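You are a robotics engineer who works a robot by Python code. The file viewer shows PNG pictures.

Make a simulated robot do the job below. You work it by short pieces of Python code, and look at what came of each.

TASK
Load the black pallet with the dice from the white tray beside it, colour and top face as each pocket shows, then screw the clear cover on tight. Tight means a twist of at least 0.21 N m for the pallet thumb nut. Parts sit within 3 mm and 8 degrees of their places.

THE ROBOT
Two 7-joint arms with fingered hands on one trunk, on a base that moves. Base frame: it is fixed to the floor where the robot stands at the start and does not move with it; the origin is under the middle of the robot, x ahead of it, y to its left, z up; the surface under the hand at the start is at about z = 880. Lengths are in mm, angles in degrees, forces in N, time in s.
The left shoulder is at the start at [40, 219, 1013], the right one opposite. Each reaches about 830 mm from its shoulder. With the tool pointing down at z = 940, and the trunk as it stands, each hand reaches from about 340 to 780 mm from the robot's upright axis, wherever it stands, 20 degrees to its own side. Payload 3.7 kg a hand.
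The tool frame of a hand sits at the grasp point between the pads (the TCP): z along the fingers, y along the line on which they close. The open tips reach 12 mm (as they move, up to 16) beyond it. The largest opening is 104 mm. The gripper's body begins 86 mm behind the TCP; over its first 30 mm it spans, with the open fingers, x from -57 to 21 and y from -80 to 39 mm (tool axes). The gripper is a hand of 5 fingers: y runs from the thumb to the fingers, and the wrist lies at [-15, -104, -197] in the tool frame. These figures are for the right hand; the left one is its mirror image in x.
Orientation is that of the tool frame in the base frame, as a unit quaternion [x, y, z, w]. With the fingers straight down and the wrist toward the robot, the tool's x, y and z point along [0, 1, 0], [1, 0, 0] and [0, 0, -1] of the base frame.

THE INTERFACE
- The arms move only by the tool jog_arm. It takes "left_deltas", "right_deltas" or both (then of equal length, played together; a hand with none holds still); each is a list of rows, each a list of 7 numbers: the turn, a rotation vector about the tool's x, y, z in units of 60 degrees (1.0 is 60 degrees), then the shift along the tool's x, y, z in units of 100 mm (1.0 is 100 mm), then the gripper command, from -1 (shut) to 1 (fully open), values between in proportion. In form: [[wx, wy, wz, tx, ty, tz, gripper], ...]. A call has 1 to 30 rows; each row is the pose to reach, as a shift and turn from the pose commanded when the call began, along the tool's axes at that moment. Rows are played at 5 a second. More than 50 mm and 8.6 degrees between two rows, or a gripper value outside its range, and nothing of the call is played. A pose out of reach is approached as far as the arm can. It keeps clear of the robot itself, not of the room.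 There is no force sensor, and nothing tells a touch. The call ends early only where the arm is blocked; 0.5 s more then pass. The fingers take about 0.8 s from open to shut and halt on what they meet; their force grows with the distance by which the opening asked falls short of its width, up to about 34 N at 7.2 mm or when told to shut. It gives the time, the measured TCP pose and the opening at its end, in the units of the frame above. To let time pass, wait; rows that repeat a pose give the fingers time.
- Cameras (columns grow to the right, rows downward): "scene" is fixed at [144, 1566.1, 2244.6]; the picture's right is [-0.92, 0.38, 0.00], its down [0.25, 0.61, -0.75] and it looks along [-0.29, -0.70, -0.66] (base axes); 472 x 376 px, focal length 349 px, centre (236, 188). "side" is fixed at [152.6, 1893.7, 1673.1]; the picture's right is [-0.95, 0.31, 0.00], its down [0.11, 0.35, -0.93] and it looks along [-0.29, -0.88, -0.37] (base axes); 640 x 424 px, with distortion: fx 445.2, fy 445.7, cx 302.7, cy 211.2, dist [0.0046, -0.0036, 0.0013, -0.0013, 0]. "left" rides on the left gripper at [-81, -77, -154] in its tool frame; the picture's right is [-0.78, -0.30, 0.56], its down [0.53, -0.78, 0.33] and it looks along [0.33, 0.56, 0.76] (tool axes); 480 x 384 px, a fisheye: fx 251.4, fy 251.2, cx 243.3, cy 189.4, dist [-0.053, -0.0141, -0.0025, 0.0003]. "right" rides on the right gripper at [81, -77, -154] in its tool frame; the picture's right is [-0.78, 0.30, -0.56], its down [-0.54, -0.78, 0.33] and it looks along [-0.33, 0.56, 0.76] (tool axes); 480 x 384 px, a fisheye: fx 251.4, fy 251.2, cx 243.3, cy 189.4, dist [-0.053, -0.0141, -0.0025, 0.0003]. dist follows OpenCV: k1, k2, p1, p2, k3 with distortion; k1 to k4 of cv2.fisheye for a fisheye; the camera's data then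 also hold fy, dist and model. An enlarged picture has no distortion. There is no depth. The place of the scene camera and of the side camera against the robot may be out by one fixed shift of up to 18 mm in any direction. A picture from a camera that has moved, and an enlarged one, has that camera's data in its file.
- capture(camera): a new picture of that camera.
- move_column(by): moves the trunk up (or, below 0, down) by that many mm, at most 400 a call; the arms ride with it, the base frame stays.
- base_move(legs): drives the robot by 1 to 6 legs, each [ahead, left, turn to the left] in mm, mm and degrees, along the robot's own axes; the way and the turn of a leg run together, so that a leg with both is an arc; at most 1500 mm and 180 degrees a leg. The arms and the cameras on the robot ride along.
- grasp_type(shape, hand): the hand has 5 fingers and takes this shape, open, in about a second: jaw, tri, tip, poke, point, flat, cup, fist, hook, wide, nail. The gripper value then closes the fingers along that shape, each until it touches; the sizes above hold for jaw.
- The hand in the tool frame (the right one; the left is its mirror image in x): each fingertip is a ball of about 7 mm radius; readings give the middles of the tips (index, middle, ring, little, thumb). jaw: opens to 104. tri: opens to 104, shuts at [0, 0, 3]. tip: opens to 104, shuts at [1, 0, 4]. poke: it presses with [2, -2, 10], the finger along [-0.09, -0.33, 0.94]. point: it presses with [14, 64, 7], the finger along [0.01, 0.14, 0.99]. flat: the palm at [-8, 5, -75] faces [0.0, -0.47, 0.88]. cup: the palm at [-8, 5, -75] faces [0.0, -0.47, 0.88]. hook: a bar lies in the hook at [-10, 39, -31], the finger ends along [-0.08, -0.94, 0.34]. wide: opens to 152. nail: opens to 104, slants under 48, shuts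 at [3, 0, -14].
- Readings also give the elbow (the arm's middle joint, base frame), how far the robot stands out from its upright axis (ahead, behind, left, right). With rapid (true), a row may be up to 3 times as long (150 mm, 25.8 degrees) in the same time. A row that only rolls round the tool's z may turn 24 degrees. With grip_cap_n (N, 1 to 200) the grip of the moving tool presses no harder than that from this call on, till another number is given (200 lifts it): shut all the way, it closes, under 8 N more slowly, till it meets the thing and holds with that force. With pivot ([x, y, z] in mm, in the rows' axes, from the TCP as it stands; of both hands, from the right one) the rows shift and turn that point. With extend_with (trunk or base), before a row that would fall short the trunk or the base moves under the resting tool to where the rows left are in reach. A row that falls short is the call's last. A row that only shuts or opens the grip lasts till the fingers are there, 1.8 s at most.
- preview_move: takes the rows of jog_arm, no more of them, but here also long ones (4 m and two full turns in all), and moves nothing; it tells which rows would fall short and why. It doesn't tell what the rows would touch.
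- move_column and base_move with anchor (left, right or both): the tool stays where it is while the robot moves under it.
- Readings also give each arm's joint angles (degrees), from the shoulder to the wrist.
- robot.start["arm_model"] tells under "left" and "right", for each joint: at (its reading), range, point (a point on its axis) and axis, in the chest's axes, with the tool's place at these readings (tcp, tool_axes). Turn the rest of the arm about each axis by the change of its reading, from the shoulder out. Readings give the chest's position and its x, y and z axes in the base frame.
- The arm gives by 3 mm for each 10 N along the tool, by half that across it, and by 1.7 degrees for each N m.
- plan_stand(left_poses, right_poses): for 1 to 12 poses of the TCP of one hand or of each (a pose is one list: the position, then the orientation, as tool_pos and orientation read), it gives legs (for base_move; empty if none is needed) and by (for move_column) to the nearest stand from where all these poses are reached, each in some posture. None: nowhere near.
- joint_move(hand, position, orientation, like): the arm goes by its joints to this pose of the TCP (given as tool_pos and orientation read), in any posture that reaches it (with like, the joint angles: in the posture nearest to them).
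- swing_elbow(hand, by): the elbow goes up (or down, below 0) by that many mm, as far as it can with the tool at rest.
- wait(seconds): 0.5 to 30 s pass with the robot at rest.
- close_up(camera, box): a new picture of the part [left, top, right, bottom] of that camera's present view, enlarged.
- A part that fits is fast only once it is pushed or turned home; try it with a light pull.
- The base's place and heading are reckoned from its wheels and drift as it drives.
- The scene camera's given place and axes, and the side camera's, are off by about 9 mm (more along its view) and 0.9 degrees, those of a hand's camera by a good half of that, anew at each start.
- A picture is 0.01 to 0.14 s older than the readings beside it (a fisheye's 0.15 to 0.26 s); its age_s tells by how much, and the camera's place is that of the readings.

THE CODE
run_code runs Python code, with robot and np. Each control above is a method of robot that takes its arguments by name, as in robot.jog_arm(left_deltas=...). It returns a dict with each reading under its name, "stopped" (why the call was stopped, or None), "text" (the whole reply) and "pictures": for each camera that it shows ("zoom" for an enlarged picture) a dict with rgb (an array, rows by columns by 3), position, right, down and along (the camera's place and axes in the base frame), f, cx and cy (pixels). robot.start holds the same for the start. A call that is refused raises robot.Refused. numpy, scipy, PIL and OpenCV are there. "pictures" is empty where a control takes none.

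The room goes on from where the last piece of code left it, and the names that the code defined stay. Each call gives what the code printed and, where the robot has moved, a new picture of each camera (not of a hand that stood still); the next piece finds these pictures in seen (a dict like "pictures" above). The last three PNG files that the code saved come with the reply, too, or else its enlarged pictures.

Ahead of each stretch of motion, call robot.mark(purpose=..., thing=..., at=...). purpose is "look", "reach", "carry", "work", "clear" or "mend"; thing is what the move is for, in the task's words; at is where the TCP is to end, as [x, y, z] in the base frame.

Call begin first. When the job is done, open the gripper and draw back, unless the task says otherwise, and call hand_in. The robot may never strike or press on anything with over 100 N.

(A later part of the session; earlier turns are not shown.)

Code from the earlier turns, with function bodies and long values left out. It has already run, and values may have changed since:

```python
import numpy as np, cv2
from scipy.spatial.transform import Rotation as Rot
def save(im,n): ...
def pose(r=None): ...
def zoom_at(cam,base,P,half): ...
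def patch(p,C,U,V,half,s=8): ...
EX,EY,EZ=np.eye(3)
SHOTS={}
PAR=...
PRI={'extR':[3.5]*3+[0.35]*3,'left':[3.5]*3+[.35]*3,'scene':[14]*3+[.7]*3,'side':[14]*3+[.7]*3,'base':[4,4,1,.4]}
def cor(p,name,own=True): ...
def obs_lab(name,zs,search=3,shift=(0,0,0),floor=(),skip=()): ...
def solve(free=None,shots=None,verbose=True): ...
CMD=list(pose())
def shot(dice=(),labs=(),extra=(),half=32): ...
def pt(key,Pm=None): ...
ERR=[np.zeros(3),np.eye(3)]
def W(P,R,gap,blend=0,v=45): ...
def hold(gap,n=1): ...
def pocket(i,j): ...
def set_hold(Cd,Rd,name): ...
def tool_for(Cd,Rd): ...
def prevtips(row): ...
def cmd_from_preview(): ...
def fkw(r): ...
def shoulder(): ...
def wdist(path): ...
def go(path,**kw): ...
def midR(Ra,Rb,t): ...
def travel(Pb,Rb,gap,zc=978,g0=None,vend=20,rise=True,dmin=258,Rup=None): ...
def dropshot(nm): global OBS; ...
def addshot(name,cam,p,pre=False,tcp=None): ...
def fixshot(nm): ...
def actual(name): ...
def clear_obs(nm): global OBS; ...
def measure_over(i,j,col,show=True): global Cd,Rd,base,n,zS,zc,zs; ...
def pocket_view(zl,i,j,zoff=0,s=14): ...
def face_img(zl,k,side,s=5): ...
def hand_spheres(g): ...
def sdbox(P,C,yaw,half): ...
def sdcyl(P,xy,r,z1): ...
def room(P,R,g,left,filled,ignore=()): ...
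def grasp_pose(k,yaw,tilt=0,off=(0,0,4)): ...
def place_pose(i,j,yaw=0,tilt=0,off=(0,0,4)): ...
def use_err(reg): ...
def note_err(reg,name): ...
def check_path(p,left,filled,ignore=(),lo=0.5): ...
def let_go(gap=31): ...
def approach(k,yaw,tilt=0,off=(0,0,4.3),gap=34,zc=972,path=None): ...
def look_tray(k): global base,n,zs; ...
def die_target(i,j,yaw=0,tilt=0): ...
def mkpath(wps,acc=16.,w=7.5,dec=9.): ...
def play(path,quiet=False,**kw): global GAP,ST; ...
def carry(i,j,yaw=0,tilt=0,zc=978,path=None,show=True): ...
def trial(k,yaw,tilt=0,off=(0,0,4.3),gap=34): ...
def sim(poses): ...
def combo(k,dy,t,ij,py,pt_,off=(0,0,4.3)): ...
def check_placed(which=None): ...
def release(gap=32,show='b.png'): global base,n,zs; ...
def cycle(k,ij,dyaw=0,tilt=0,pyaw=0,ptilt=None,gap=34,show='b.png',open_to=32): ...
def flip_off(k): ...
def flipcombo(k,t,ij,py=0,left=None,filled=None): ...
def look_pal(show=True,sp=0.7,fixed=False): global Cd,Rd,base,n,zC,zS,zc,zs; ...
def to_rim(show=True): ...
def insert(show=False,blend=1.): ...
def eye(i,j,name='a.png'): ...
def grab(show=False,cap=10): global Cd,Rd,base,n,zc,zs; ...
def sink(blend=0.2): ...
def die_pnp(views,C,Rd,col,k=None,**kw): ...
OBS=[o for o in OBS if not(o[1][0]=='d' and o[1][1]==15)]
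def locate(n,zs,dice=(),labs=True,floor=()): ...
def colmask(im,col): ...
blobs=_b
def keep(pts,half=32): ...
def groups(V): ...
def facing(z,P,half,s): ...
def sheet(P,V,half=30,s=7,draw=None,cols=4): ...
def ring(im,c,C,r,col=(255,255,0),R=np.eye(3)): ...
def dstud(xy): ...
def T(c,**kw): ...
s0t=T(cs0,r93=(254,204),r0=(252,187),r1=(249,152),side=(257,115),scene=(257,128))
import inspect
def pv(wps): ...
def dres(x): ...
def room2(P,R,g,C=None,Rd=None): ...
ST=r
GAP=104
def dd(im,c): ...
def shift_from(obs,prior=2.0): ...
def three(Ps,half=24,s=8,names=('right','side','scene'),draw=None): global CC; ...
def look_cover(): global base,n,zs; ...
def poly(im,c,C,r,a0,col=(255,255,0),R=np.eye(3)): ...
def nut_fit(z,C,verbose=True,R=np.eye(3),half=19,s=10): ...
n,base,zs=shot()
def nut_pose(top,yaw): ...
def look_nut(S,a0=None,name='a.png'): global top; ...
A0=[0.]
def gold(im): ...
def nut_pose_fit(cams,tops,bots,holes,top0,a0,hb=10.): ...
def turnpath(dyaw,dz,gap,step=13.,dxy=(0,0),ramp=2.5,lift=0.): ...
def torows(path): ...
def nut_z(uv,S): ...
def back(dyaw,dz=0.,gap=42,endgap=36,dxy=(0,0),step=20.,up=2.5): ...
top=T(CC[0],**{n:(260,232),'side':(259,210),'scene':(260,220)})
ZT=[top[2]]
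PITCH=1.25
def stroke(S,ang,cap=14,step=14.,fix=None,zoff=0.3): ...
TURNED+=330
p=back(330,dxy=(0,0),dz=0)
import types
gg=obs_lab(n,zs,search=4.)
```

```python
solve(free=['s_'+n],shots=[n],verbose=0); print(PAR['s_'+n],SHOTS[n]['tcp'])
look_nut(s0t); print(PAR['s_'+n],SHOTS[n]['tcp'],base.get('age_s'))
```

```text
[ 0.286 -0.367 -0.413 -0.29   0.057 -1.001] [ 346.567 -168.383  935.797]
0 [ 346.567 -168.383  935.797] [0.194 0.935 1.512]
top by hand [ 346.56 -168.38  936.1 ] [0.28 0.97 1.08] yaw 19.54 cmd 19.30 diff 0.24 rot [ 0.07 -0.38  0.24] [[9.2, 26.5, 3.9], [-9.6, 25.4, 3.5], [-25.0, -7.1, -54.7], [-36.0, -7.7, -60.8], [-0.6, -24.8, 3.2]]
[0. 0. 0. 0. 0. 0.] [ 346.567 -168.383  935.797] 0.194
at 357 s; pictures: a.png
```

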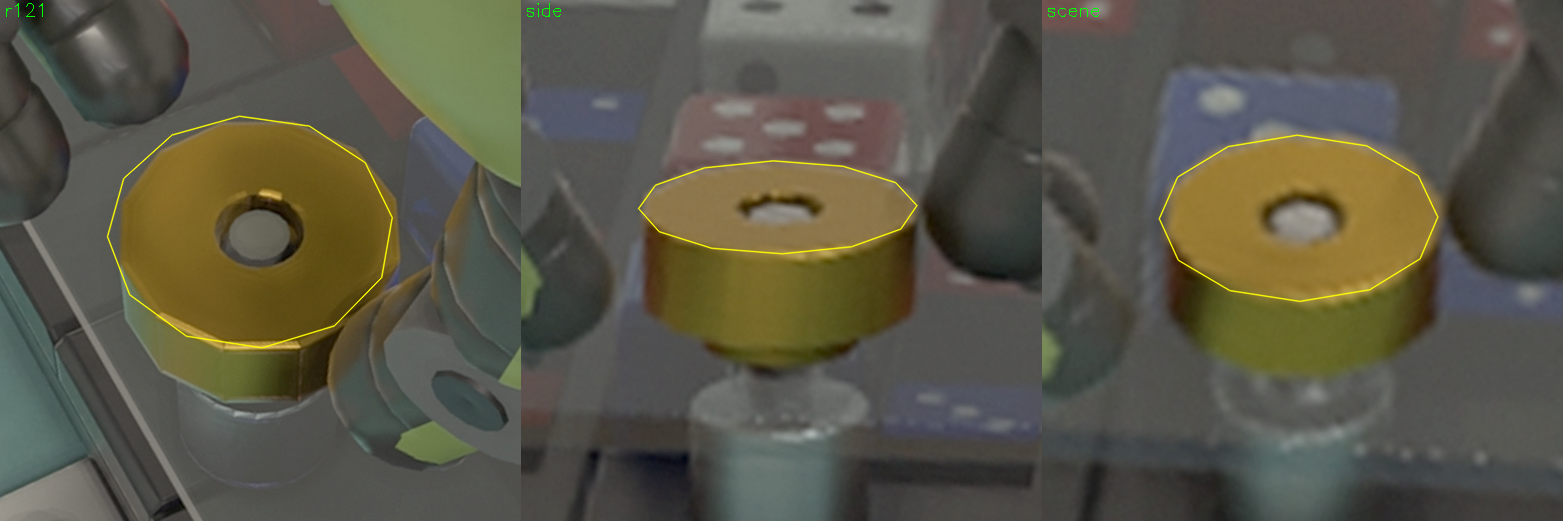

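```python
def look_cover():
    global n,base,zs
    n,base,zs=shot(labs=[(i,j) for i in range(3) for j in range(6)]); k=locate(n,zs)
    if k==0:
        PRI['s_'+n]=[1.5]*3+[.7]*3
        for search in (5.,2.,1.5):
            clear_obs(n); obs_lab(n,zs,search=search); k=sum(o[0]==n for o in OBS)
            if k<3: break
            solve(free=['s_'+n],shots=[n],verbose=0)
        print(' loose fit',k,PAR['s_'+n].round(2))
    print(k,actual(n)[0],actual(n)[0]-CMD[0])
look_cover()
stroke(s0t,330); TURNED+=330; A0[0]=0; ERR[0]=np.array([0.5,0,1.]); look_nut(s0t,name='b.png')
```

```text
loose fit 44 [ 0.3  -0.31 -0.25 -0.26  0.11 -1.01]
44 [ 346.865 -168.69   935.544] [0.492 0.628 1.259]
 centre by [-0.58 -0.66 -0.24]
t359.0 n2 tcp [ 344.3 -170.6  934.5] err [-1.5 -0.6  0.5] [ 0.2 -0.3 -0.1] gap 20.0 q [ 110  123 -108  128 -111   61 -160] elb [   4 -378 1103] 
t364.9 n28 tcp [ 345.7 -171.2  933. ] err [-0.1 -1.2  0.1] [ 0.1 -0.  -0. ] gap 20.7 q [ 114  121 -109  117  -85   63  155] elb [  19 -376 1102] 
 shot r123 labels 6 pips 23 [ 0.28  1.62 -0.03 -0.19 -0.05  0.42]
23 [ 346.332 -169.963  934.084] [0.535 0.017 1.184]
top by hand [ 346.33 -169.96  934.38] [ 0.04 -0.61 -0.64] yaw 49.69 cmd 49.30 diff 0.39 rot [-0.18 -0.31  0.39] [[9.4, 16.1, 4.3], [-8.4, 18.1, 2.4], [-24.7, -5.0, -66.3], [-36.8, -5.7, -69.7], [-0.5, -17.8, 2.5]]
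at 365 s; pictures: scene, right, side, b.png
```

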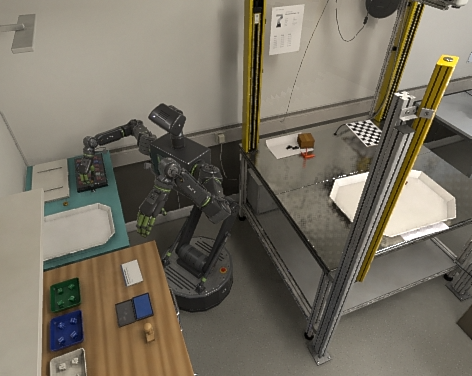

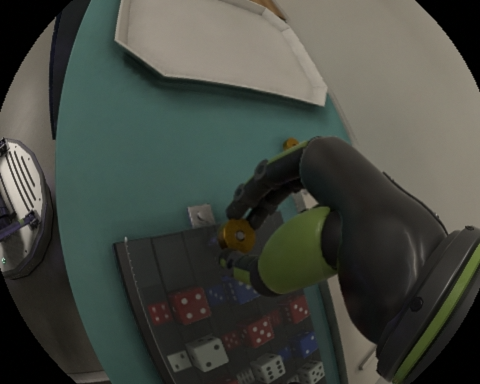

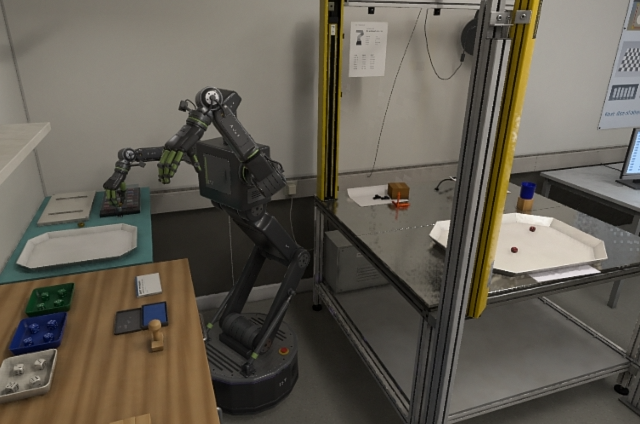

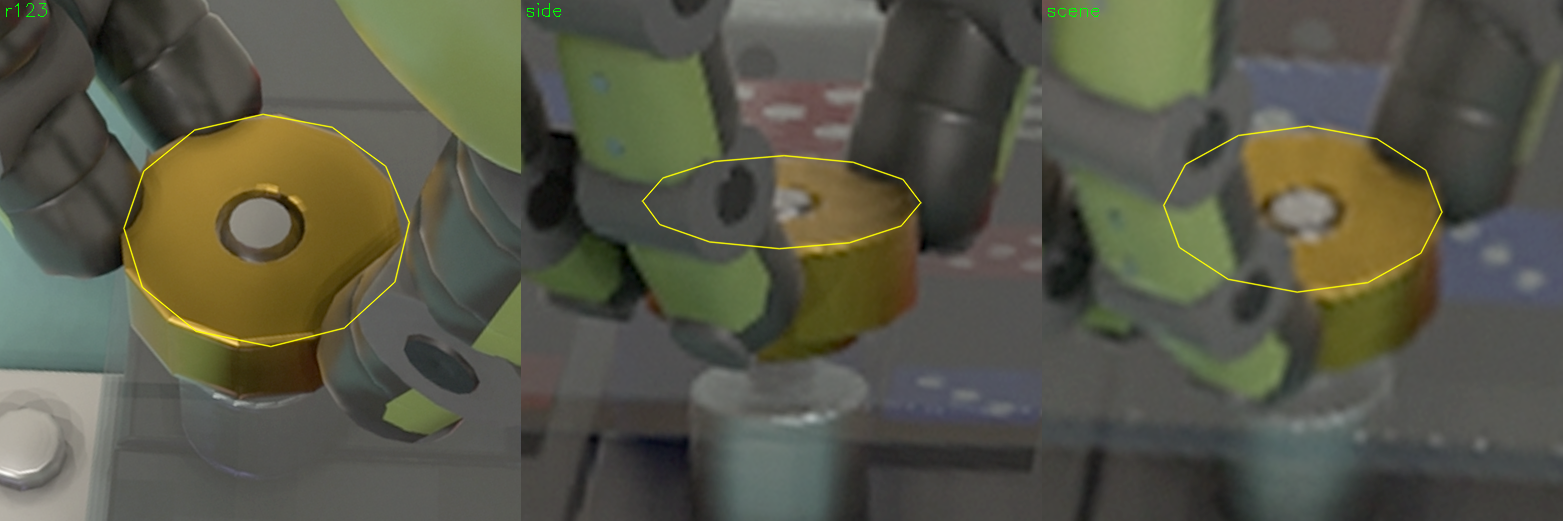

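```python
nut_z((260,225),s0t)
p=back(330,dxy=(0,0),dz=0); go(p+p[-1:]*2); ERR[0]=np.array([0.3,0.3,1.]); look_nut(s0t); print(ZT)
save(three([np.r_[s0t[:2],921]],half=16,s=18,names=('side','scene'),draw=lambda im,c,P:ring(im,c,np.r_[P[:2],918.7],8.2)),'b.png')
```

```text
nut top [ 346.29 -169.3   934.46] [-0.    0.05 -0.56]
t370.8 n23 tcp [ 345.7 -171.   932.7] err [-0.1 -1.  -0.2] [ 0.1  0.1 -0.2] gap 34.8 q [ 110  123 -108  128 -111   60 -160] elb [   3 -378 1106] 
 shot r124 labels 10 pips 42 [ 0.46 -0.37  0.34 -0.01  0.21 -0.13]
42 [ 346.201 -170.361  933.809] [ 0.404 -0.381  0.909]
top by hand [ 346.2  -170.36  934.11] [-0.09 -1.01 -0.91] yaw 19.22 cmd 19.30 diff -0.08 rot [-0.    0.23 -0.08] [[7.9, 25.3, 4.2], [-8.5, 24.7, 3.2], [-25.1, -7.3, -54.7], [-36.0, -8.0, -62.5], [0.3, -26.1, 2.8]]
[np.float64(934.4588159298911)]
at 371 s; pictures: scene, right, side, a.png, b.png
```

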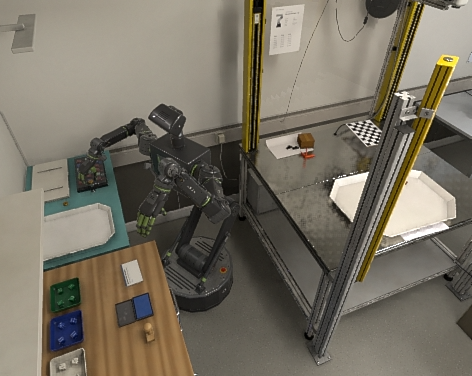

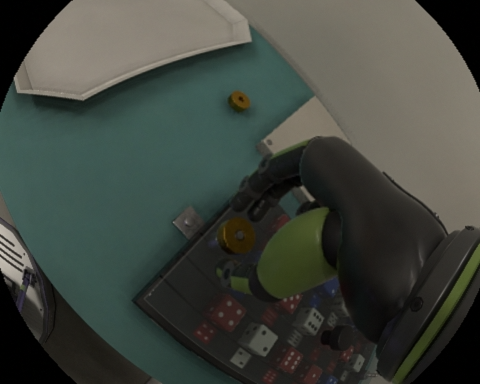

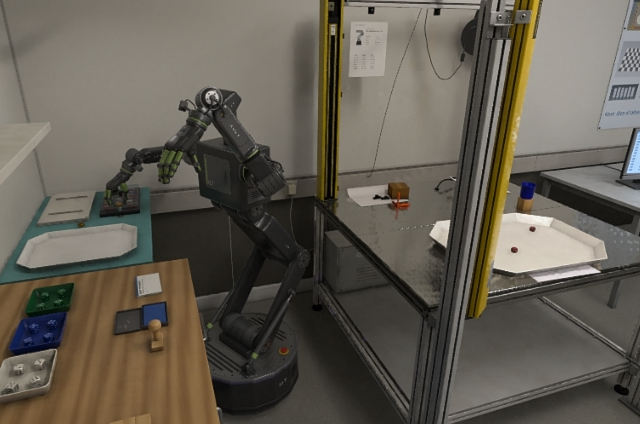

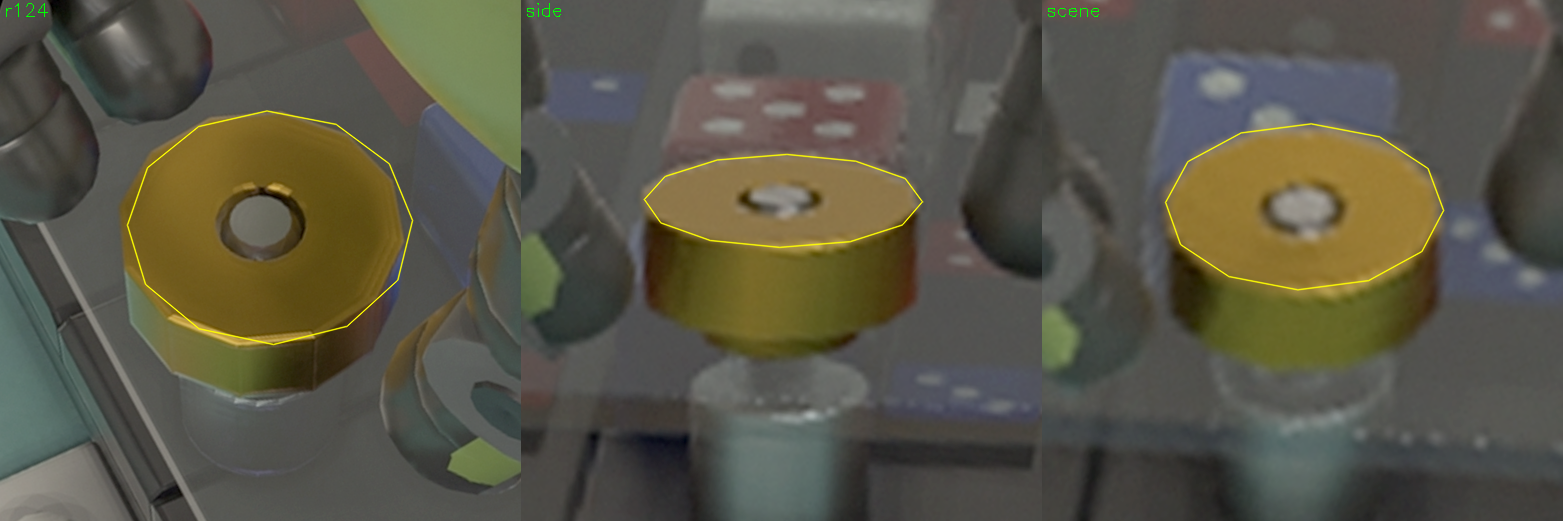

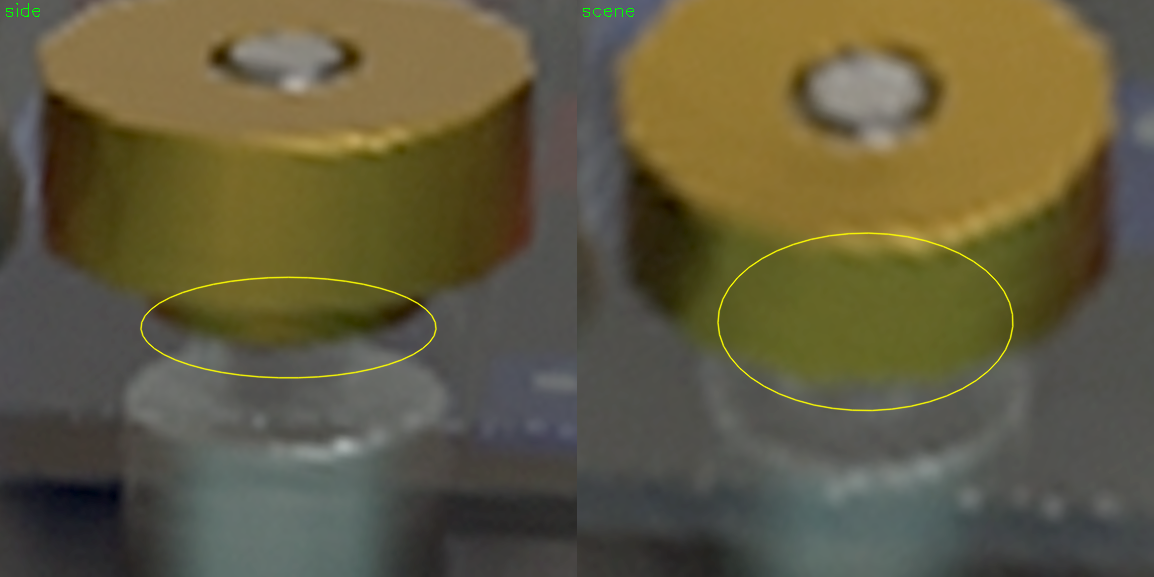

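```python
def stroke(S,ang,cap=14,step=14.,fix=None,zoff=0.0,dwell=2):
    """centre on the stud from the last measured pose, close, turn clockwise"""
    P,R=actual(n); d=np.r_[S[:2],ZT[0]-zoff]-P if fix is None else np.array(fix,float); print(' centre by',d.round(2))
    if np.linalg.norm(d)>0.9: p=[(CMD[0]+d,CMD[1],GAP-4),(CMD[0]+d,CMD[1],0)]
    else: p=hold(0)
    go(p,grip_cap_n=cap)
    p=turnpath(-ang,-PITCH*ang/360,0,step=step); go(p+p[-1:]*dwell); ZT[0]-=PITCH*ang/360
stroke(s0t,330); TURNED+=330; A0[0]=0; ERR[0]=np.array([0.5,0,1.]); look_nut(s0t,name='b.png'); print(ZT)
```

```text
centre by [0.09 1.01 0.65]
t372.1 n2 tcp [ 346.3 -169.4  934.5] err [ 0.4 -0.4  1. ] [ 0.1  0.1 -0.2] gap 21.9 q [ 110  123 -108  128 -111   60 -160] elb [   4 -376 1109] 
t378.0 n29 tcp [ 344.7 -169.3  932.6] err [-1.2 -0.3  0.2] [ 0.2  0.2 -0. ] gap 19.3 q [ 115  121 -110  117  -86   64  156] elb [  20 -374 1099] 
 shot r125 labels 5 pips 17 [ 2.45  0.49 -0.43 -0.04  0.18  0.03]
17 [ 345.895 -168.511  933.022] [0.01  0.46  0.618]
top by hand [ 345.9  -168.51  933.32] [-0.39  0.84 -1.7 ] yaw 49.37 cmd 49.30 diff 0.07 rot [0.21 0.22 0.07] [[8.1, 13.9, 2.8], [-9.7, 16.6, 3.7], [-24.5, -4.8, -64.9], [-36.7, -6.1, -70.9], [-1.9, -19.6, 3.1]]
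[np.float64(933.3129825965577)]
at 378 s; pictures: scene, right, side, b.png
```

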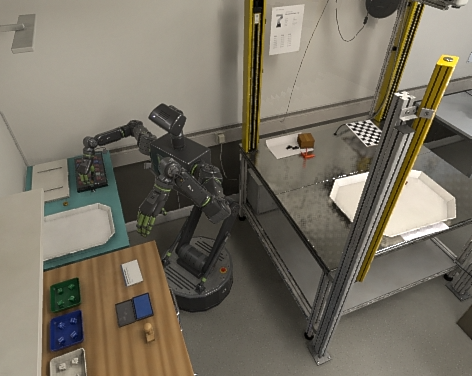

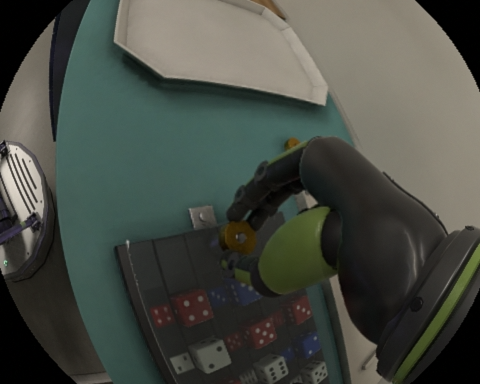

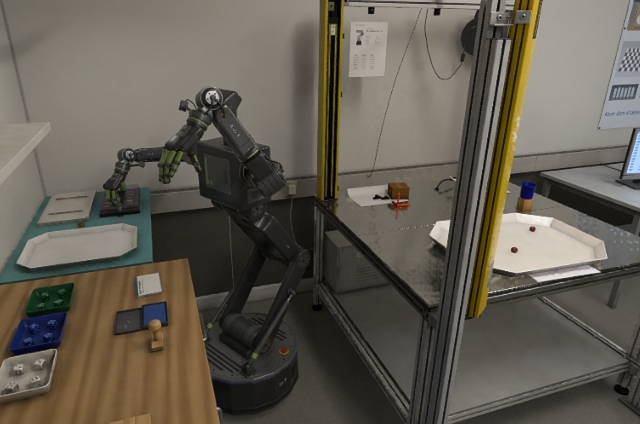

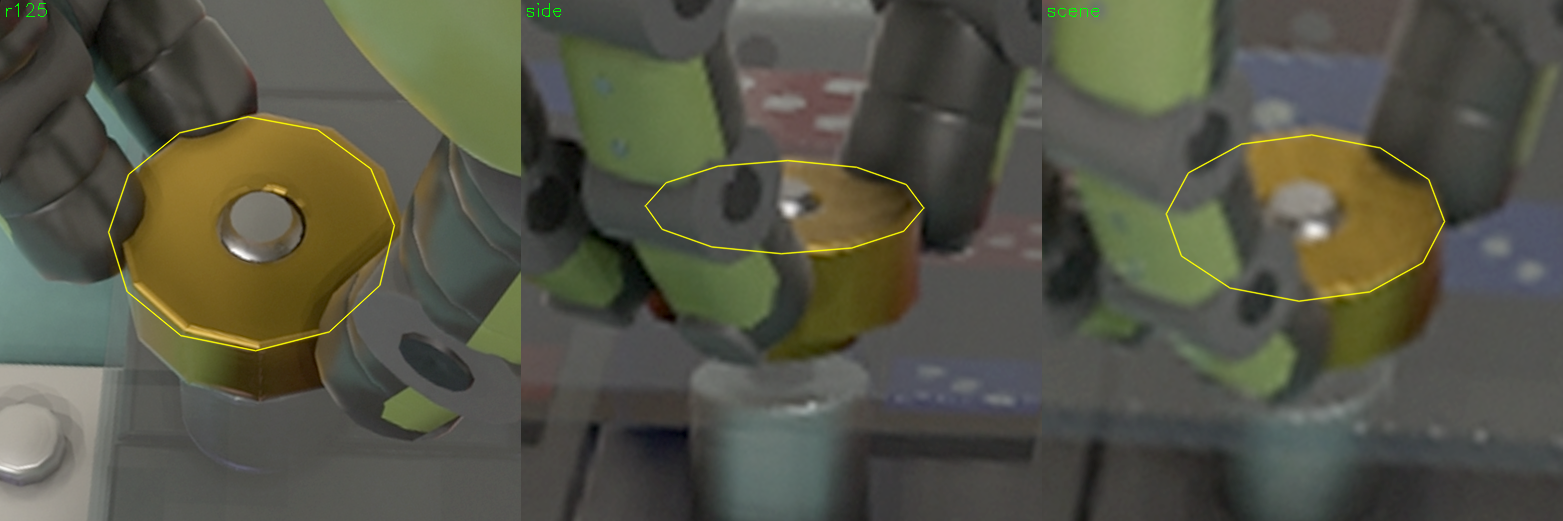

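```python
nut_z((262,226),s0t)
p=back(270,dxy=(0.3,-0.3),dz=0); go(p+p[-1:]*2); ERR[0]=np.array([0.3,0.3,1.]); look_nut(s0t)
stroke(s0t,130,zoff=-0.2); TURNED+=130; look_nut(s0t,name='b.png'); print(ZT,ST['right_orientation'])
```

```text
nut top [ 346.3 -169.5  933.3] [ 0.01 -0.15 -1.72]
t383.0 n20 tcp [ 345.5 -169.7  932.7] err [-0.7 -0.4  0.3] [-0.3  0.  -0. ] gap 36.0 q [ 112  104 -117  135 -134   98  -80] elb [ 103 -357 1132] 
 shot r126 labels 2 pips 4 [-0.24  0.36 -0.26  0.03 -0.01  0.05]
4 [ 345.817 -168.655  932.871] [-0.368  0.615  0.466]
top by hand [ 345.82 -168.65  933.17] [-0.47  0.7  -1.85] yaw -40.57 cmd -40.70 diff 0.13 rot [-0.3   0.09  0.13] [[8.6, 24.9, 3.5], [-8.9, 25.3, 4.2], [-25.2, -7.4, -55.1], [-36.6, -8.0, -62.5], [0.1, -26.5, 3.3]]
 centre by [ 0.47 -0.7   0.64]
t384.3 n2 tcp [ 346.7 -170.9  934. ] err [ 0.  -0.9  1. ] [-0.3  0.  -0.1] gap 26.7 q [ 113  104 -117  135 -134   98  -80] elb [ 103 -357 1132] 
t387.4 n14 tcp [ 345.4 -171.3  933.8] err [-1.3 -1.3  1.2] [-0.4  0.2 -0.4] gap 22.0 q [ 119   80 -130   90  -67  112   31] elb [ 204 -300 1186] 
 shot r127 labels 17 pips 51 [ 0.57  1.89 -0.27  0.01 -0.11 -0.07]
51 [ 346.217 -168.792  933.546] [-0.44   1.176  0.951]
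top by hand [ 346.22 -168.79  933.85] [-0.07  0.56 -1.17] yaw -171.00 cmd -170.70 diff -0.30 rot [-0.33  0.23 -0.3 ] [[9.5, 15.6, 4.3], [-9.3, 15.9, 4.5], [-25.8, -4.3, -64.3], [-37.4, -6.4, -71.7], [1.4, -19.3, 2.0]]
[np.float64(932.8615937076688)] [0.76, -0.65, 0.001, 0.004]
at 387 s; pictures: scene, right, side, a.png, b.png
```

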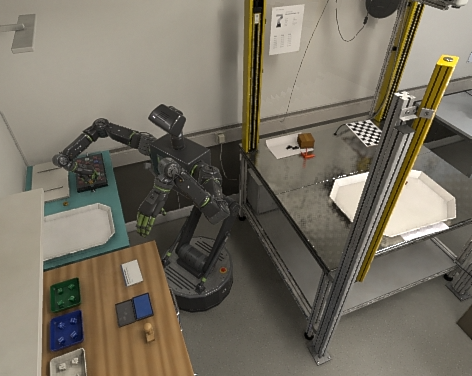

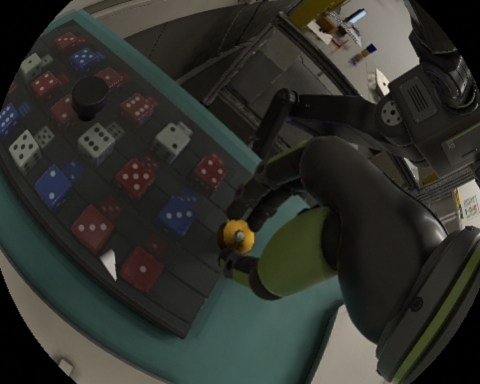

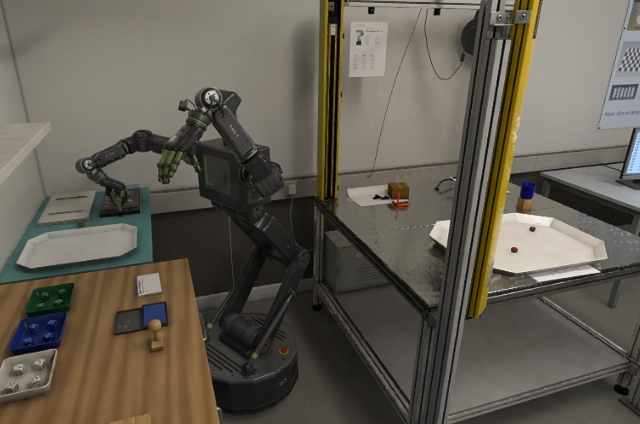

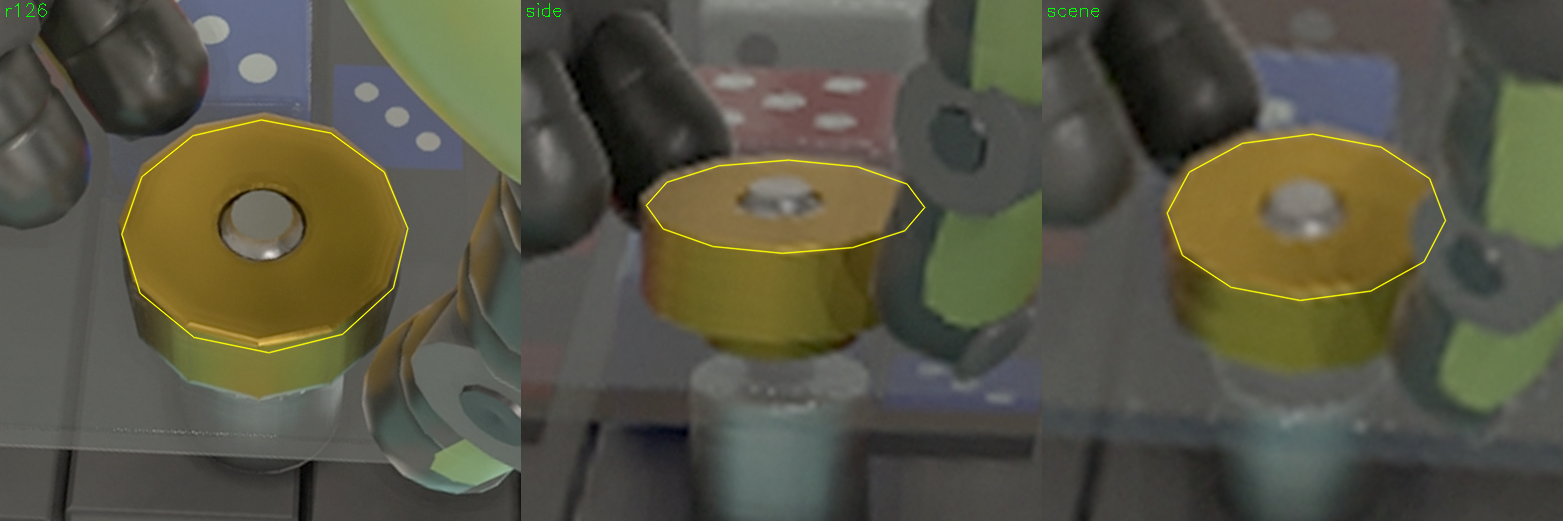

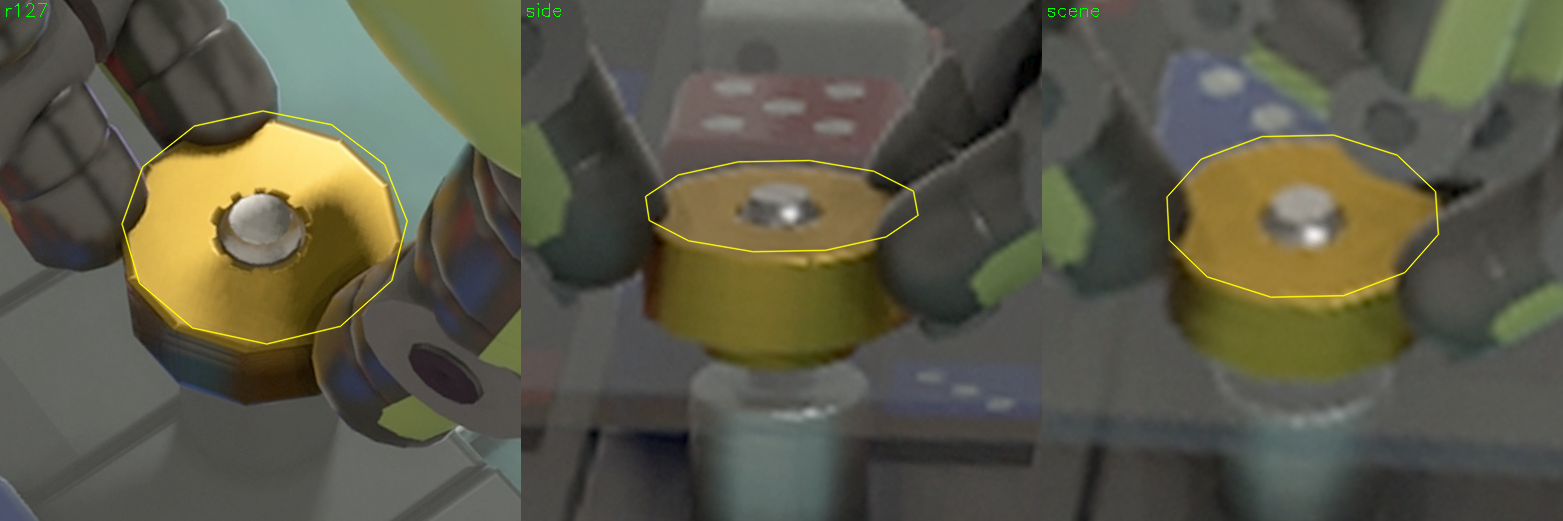

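```python
from scipy.ndimage import map_coordinates, gaussian_filter
from scipy.optimize import minimize
def nut_angle(S,zt,show=None):
    C=np.r_[S[:2],zt-0.2]; z=cor(zoom_at('right',cor(base,n),C,32),n); s=12; half=18
    im,ok,g=patch(z,C,EX,EY,half,s); L=np.dstack([gaussian_filter(np.sqrt(im[...,k].clip(0,255)),1.2) for k in range(3)])
    u=np.linspace(-3.2,3.2,9); k=np.arange(12)
    def score(x):
        a=np.radians(x[0]+30*k)[:,None]; nx,ny=np.cos(a),np.sin(a); r=x[3]
        f=lambda d:np.stack([map_coordinates(L[...,c],[(x[1]+nx*(r+d)-ny*u+half)*s,(x[2]+ny*(r+d)+nx*u+half)*s],order=1) for c in range(3)],-1)
        return -np.minimum(np.linalg.norm(f(.17)-f(-.17),axis=-1),3.).mean()
    st=sorted((score([a,dx,dy,13.35]),a,dx,dy) for a in range(0,30,2) for dx in(-.4,0,.4) for dy in(-.4,0,.4))[:4]
    o=min((minimize(score,[a,dx,dy,13.35],method='Nelder-Mead',options=dict(initial_simplex=np.array([a,dx,dy,13.35])+np.r_[np.zeros((1,4)),np.diag([1.5,.15,.15,.1])],xatol=.02,fatol=1e-4)) for _,a,dx,dy in st),key=lambda o:o.fun)
    x=o.x; out=im.clip(0,255).astype(np.uint8).copy(); t=np.radians(x[0]+15+30*k)
    for tt in t: cv2.circle(out,(int((x[2]+np.sin(tt)*x[3]/.966+half)*s),int((x[1]+np.cos(tt)*x[3]/.966+half)*s)),3,(0,255,255),1)
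    return x[0]%30,x,-o.fun,out
TL=[]; TIL=[]
def log_nut(S):
    P,R=actual(n); yaw=np.degrees(np.arctan2(R[1,1],R[0,1])); yc=np.degrees(np.arctan2(CMD[1][1,1],CMD[1][0,1])); a,x,sc,out=nut_angle(S,ZT[0])
    rd=Rot.from_matrix(pose()[1]@CMD[1].T).as_rotvec(degrees=True)[2]
    TL.append((yc,(yaw-yc+180)%360-180,rd,a,(a-yaw)%30,GAP)); TIL.append(out)
    print('cmd %.1f give %.2f (read %.2f) nut %.1f nut-hand %.1f gap %s'%TL[-1],x[1:].round(2),'score %.2f'%sc); save(np.hstack(TIL[-4:]),'c.png')
log_nut(s0t)
def nudge(S,ang,cap=None,step=8.):
    p=turnpath(-ang,0,0,step=step,ramp=1.5); go(p+p[-1:]*2,**({'grip_cap_n':cap} if cap else {})); look_cover(); log_nut(S); print(ST['right_fingertips'])
nudge(s0t,20)
```

```text
cmd -170.7 give -0.30 (read -0.38) nut 2.2 nut-hand 23.2 gap 0 [-0.15  0.06 13.53] score 2.02
t388.7 n6 tcp [ 345.2 -171.5  933.7] err [-1.5 -1.5  1.1] [-0.4  0.3 -0.3] gap 22.1 q [ 119   83 -128   86  -61  108   45] elb [ 196 -311 1176] 
 shot r128 labels 14 pips 42 [ 1.43  1.66  0.   -0.16  0.02  0.26]
42 [ 346.391 -168.958  933.52 ] [-0.266  1.009  0.925]
cmd 169.3 give 0.03 (read -0.33) nut 12.9 nut-hand 23.6 gap 0 [-0.47 -0.09 13.25] score 1.83
[[9.5, 15.6, 4.3], [-9.3, 15.9, 4.5], [-25.8, -4.3, -64.3], [-37.4, -6.4, -71.7], [0.5, -18.7, 1.6]]
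at 389 s; pictures: scene, right, side, c.png
```

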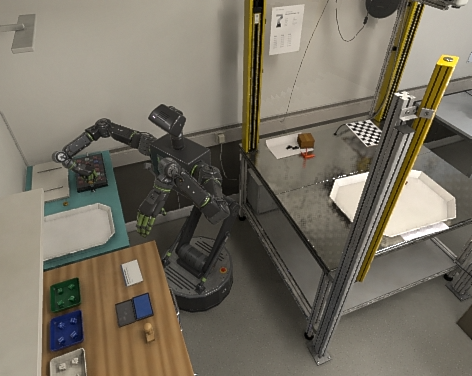

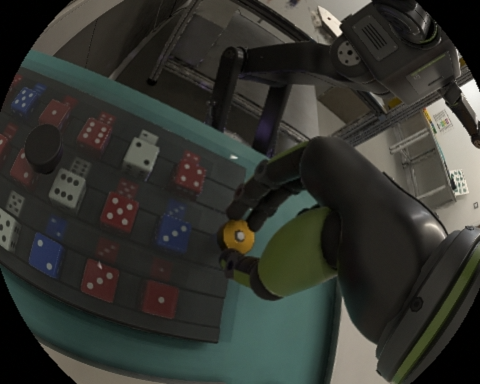

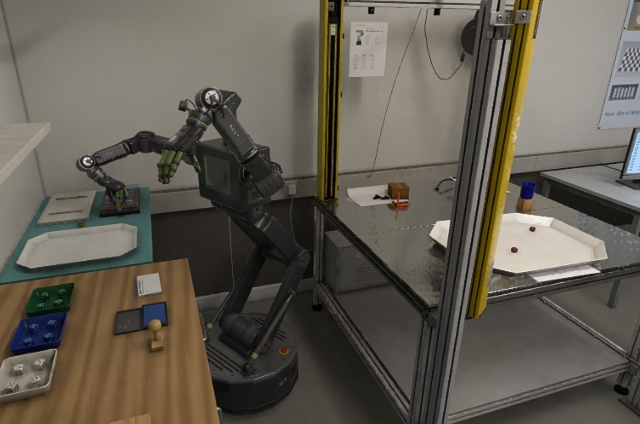

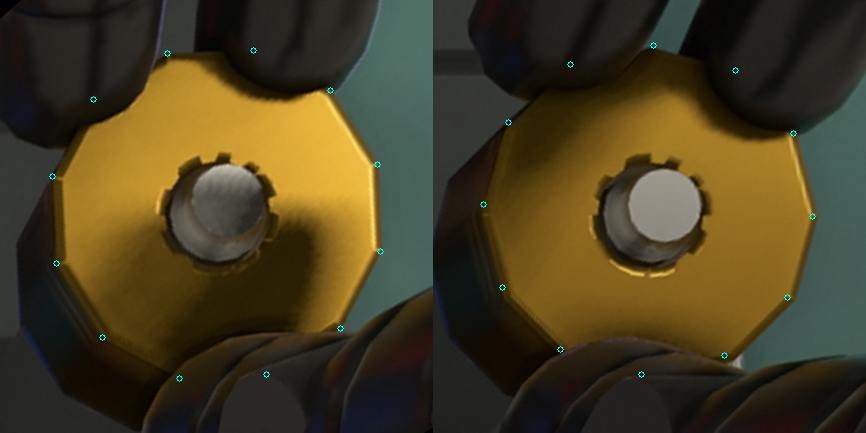

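```python
def nudge(S,ang,cap=None,step=8.,dwell=3):
    p=turnpath(-ang,0,0,step=step,ramp=1.5); go(p+p[-1:]*dwell,**({'grip_cap_n':cap} if cap else {})); look_cover(); log_nut(S); print(ST['right_fingertips'])
for i in range(3):
    nudge(s0t,25,dwell=2)
    d=(TL[-1][4]-TL[-2][4]+15)%30-15
    if abs(d)>2.5 or TL[-1][2]>0.15: break
```

```text
t390.2 n7 tcp [ 345.4 -171.7  932.9] err [-1.3 -1.7  0.3] [-0.   0.5 -0.4] gap 22.1 q [ 119   90 -125   86  -56  102   64] elb [ 168 -330 1159] 
 shot r129 labels 10 pips 37 [ 2.21  3.34 -0.42  0.23 -0.13  0.07]
37 [ 346.315 -168.792  933.156] [-0.342  1.175  0.561]
cmd 144.3 give -0.04 (read -0.40) nut 21.1 nut-hand 26.8 gap 0 [-0.06 -0.02 13.52] score 1.98
[[9.5, 15.6, 4.3], [-9.3, 15.9, 4.5], [-25.8, -4.3, -64.3], [-37.4, -6.4, -71.7], [-0.3, -19.1, 2.2]]
at 390 s; pictures: scene, right, side, c.png
```

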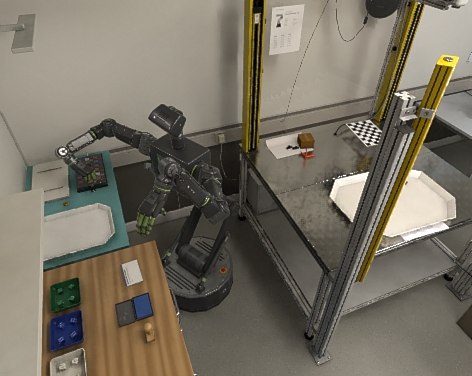

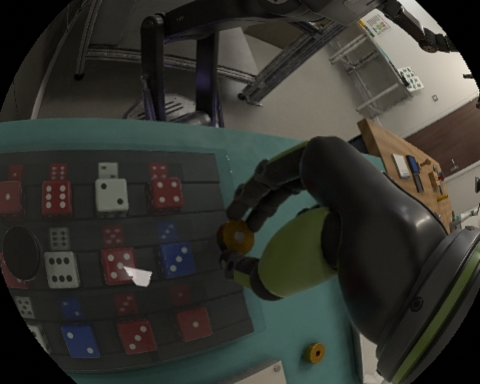

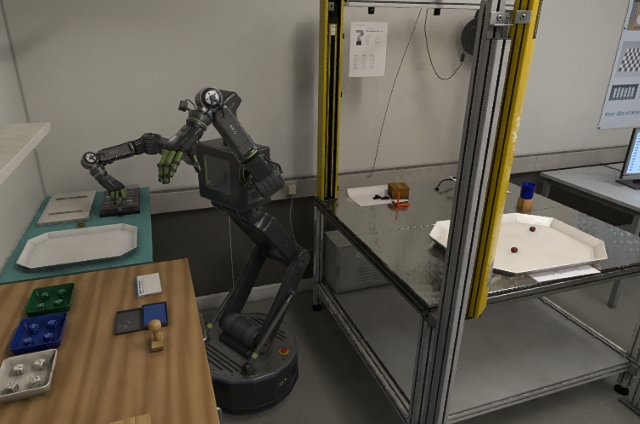

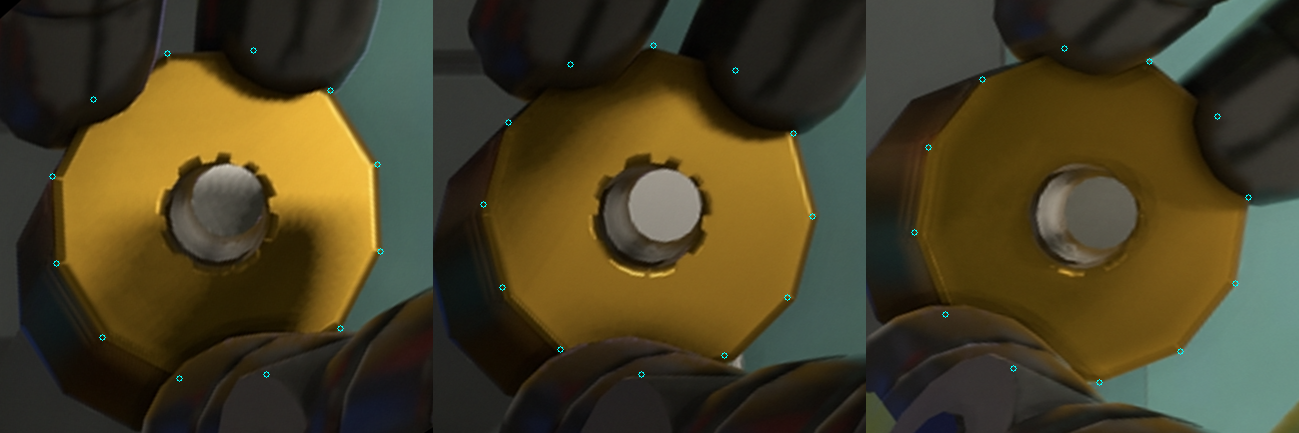

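```python
nudge(s0t,20,dwell=3)
```

```text
t391.7 n7 tcp [ 345.6 -170.8  932.5] err [-1.1 -0.8 -0.1] [-0.1  0.8 -0. ] gap 21.1 q [ 119   96 -121   88  -56   95   80] elb [ 142 -345 1144] 
 shot r130 labels 11 pips 34 [ 1.86  0.85 -0.37 -0.06 -0.04 -0.09]
34 [ 346.664 -168.178  933.384] [0.007 1.789 0.789]
cmd 124.3 give 0.14 (read -0.00) nut 7.3 nut-hand 2.9 gap 0 [-0.11 -0.12 13.44] score 1.96
[[9.1, 14.9, 3.5], [-8.0, 16.2, 4.0], [-25.8, -4.3, -64.3], [-37.4, -6.4, -71.7], [-1.2, -20.6, 2.5]]
at 392 s; pictures: scene, right, side, c.png
```

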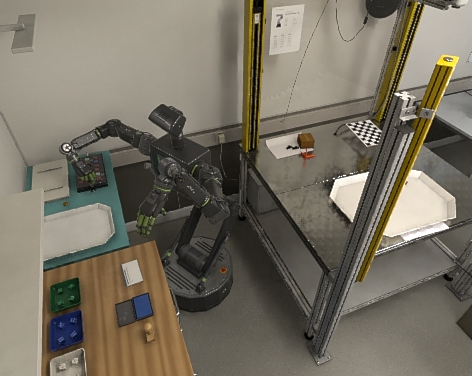

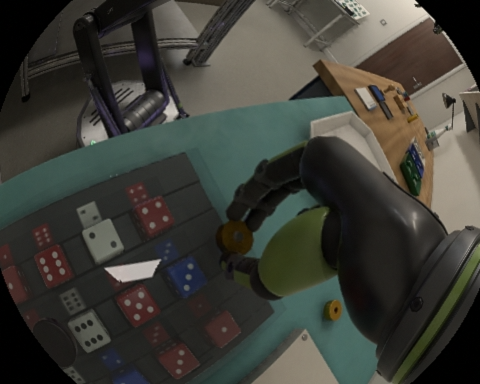

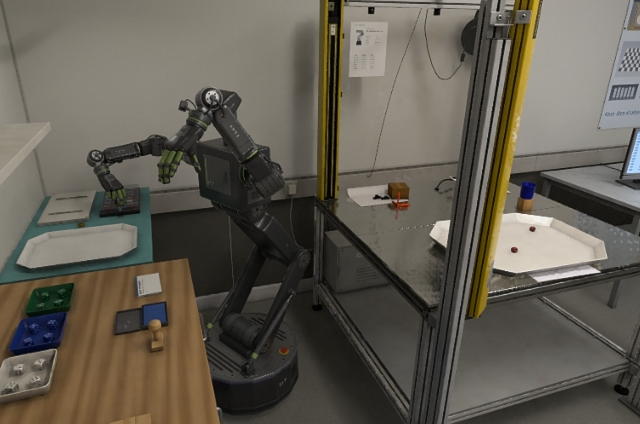

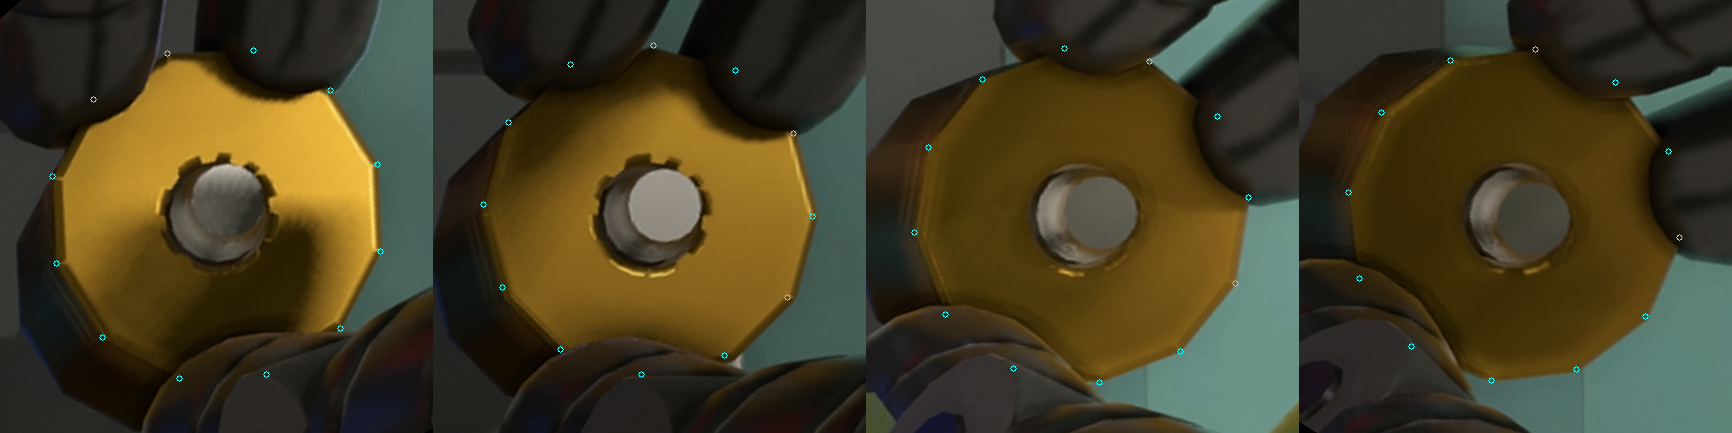

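```python
nudge(s0t,20,dwell=3)
```

```text
t393.2 n7 tcp [ 344.3 -170.   932.7] err [-2.4 -0.   0.1] [-0.2  0.4  0.2] gap 21.9 q [ 118  104 -116   95  -60   87   97] elb [ 110 -358 1127] 
 shot r131 labels 11 pips 35 [ 1.93  2.19 -0.46  0.21  0.24  0.32]
35 [ 345.683 -168.274  933.219] [-0.974  1.693  0.624]
cmd 104.3 give 0.48 (read 0.18) nut 26.1 nut-hand 11.3 gap 0 [-0.14 -0.05 13.44] score 1.91
[[8.3, 14.4, 2.5], [-7.2, 16.2, 2.6], [-25.8, -4.3, -64.3], [-37.4, -6.4, -71.7], [-1.2, -20.6, 2.5]]
at 393 s; pictures: scene, right, side, c.png
```

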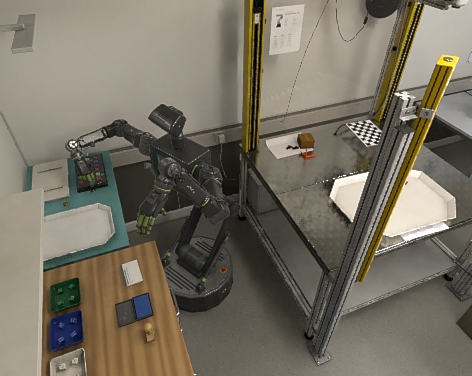

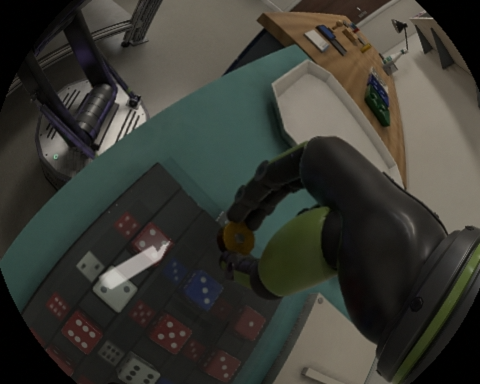

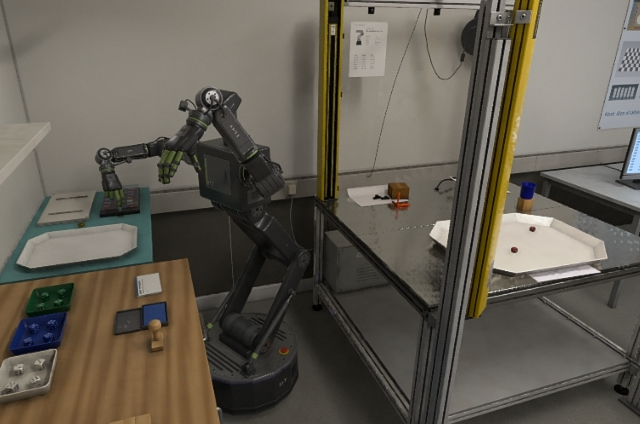

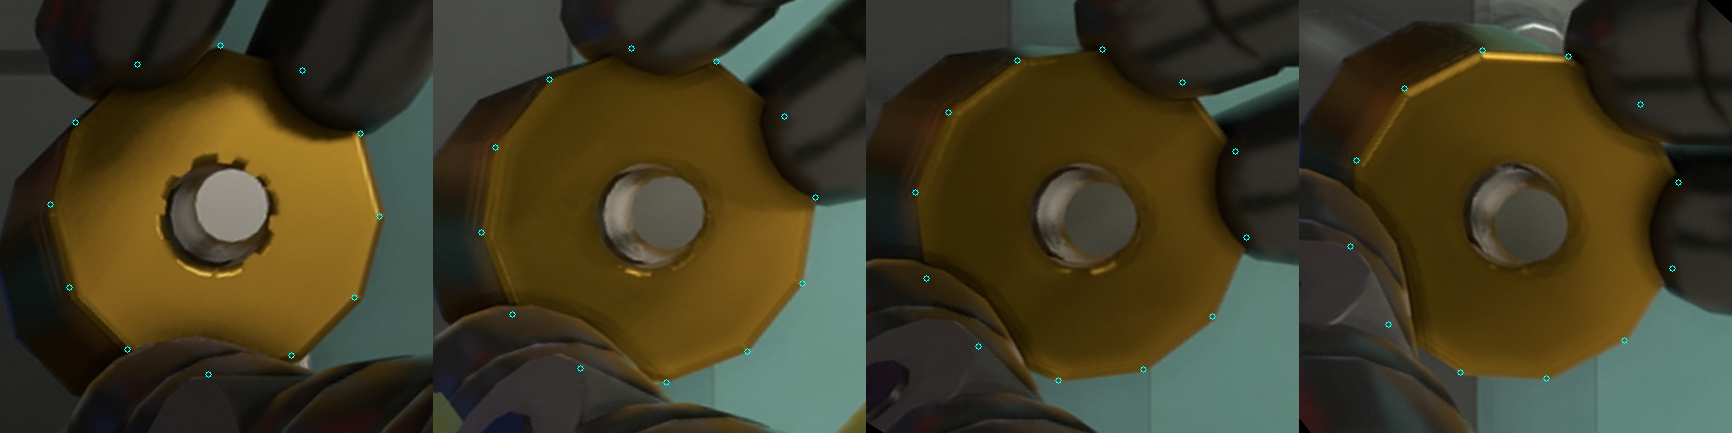

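```python
nudge(s0t,20,cap=22,dwell=4)
```

```text
t394.9 n8 tcp [ 344.1 -169.7  932.8] err [-2.6  0.3  0.2] [0.4 0.7 0.3] gap 19.4 q [ 120  112 -115  101  -66   78  116] elb [  74 -367 1109] 
 shot r132 labels 7 pips 26 [-0.05  1.36 -0.53 -0.07  0.22 -0.03]
26 [ 345.286 -168.485  933.465] [-1.371  1.483  0.87 ]
cmd 84.3 give 0.29 (read 0.31) nut 15.5 nut-hand 21.0 gap 0 [-0.07 -0.07 13.48] score 1.75
[[8.3, 13.0, 2.5], [-8.0, 15.7, 3.7], [-25.8, -4.3, -64.3], [-37.4, -6.4, -71.7], [-0.7, -18.5, 1.7]]
at 395 s; pictures: scene, right, side, c.png
```

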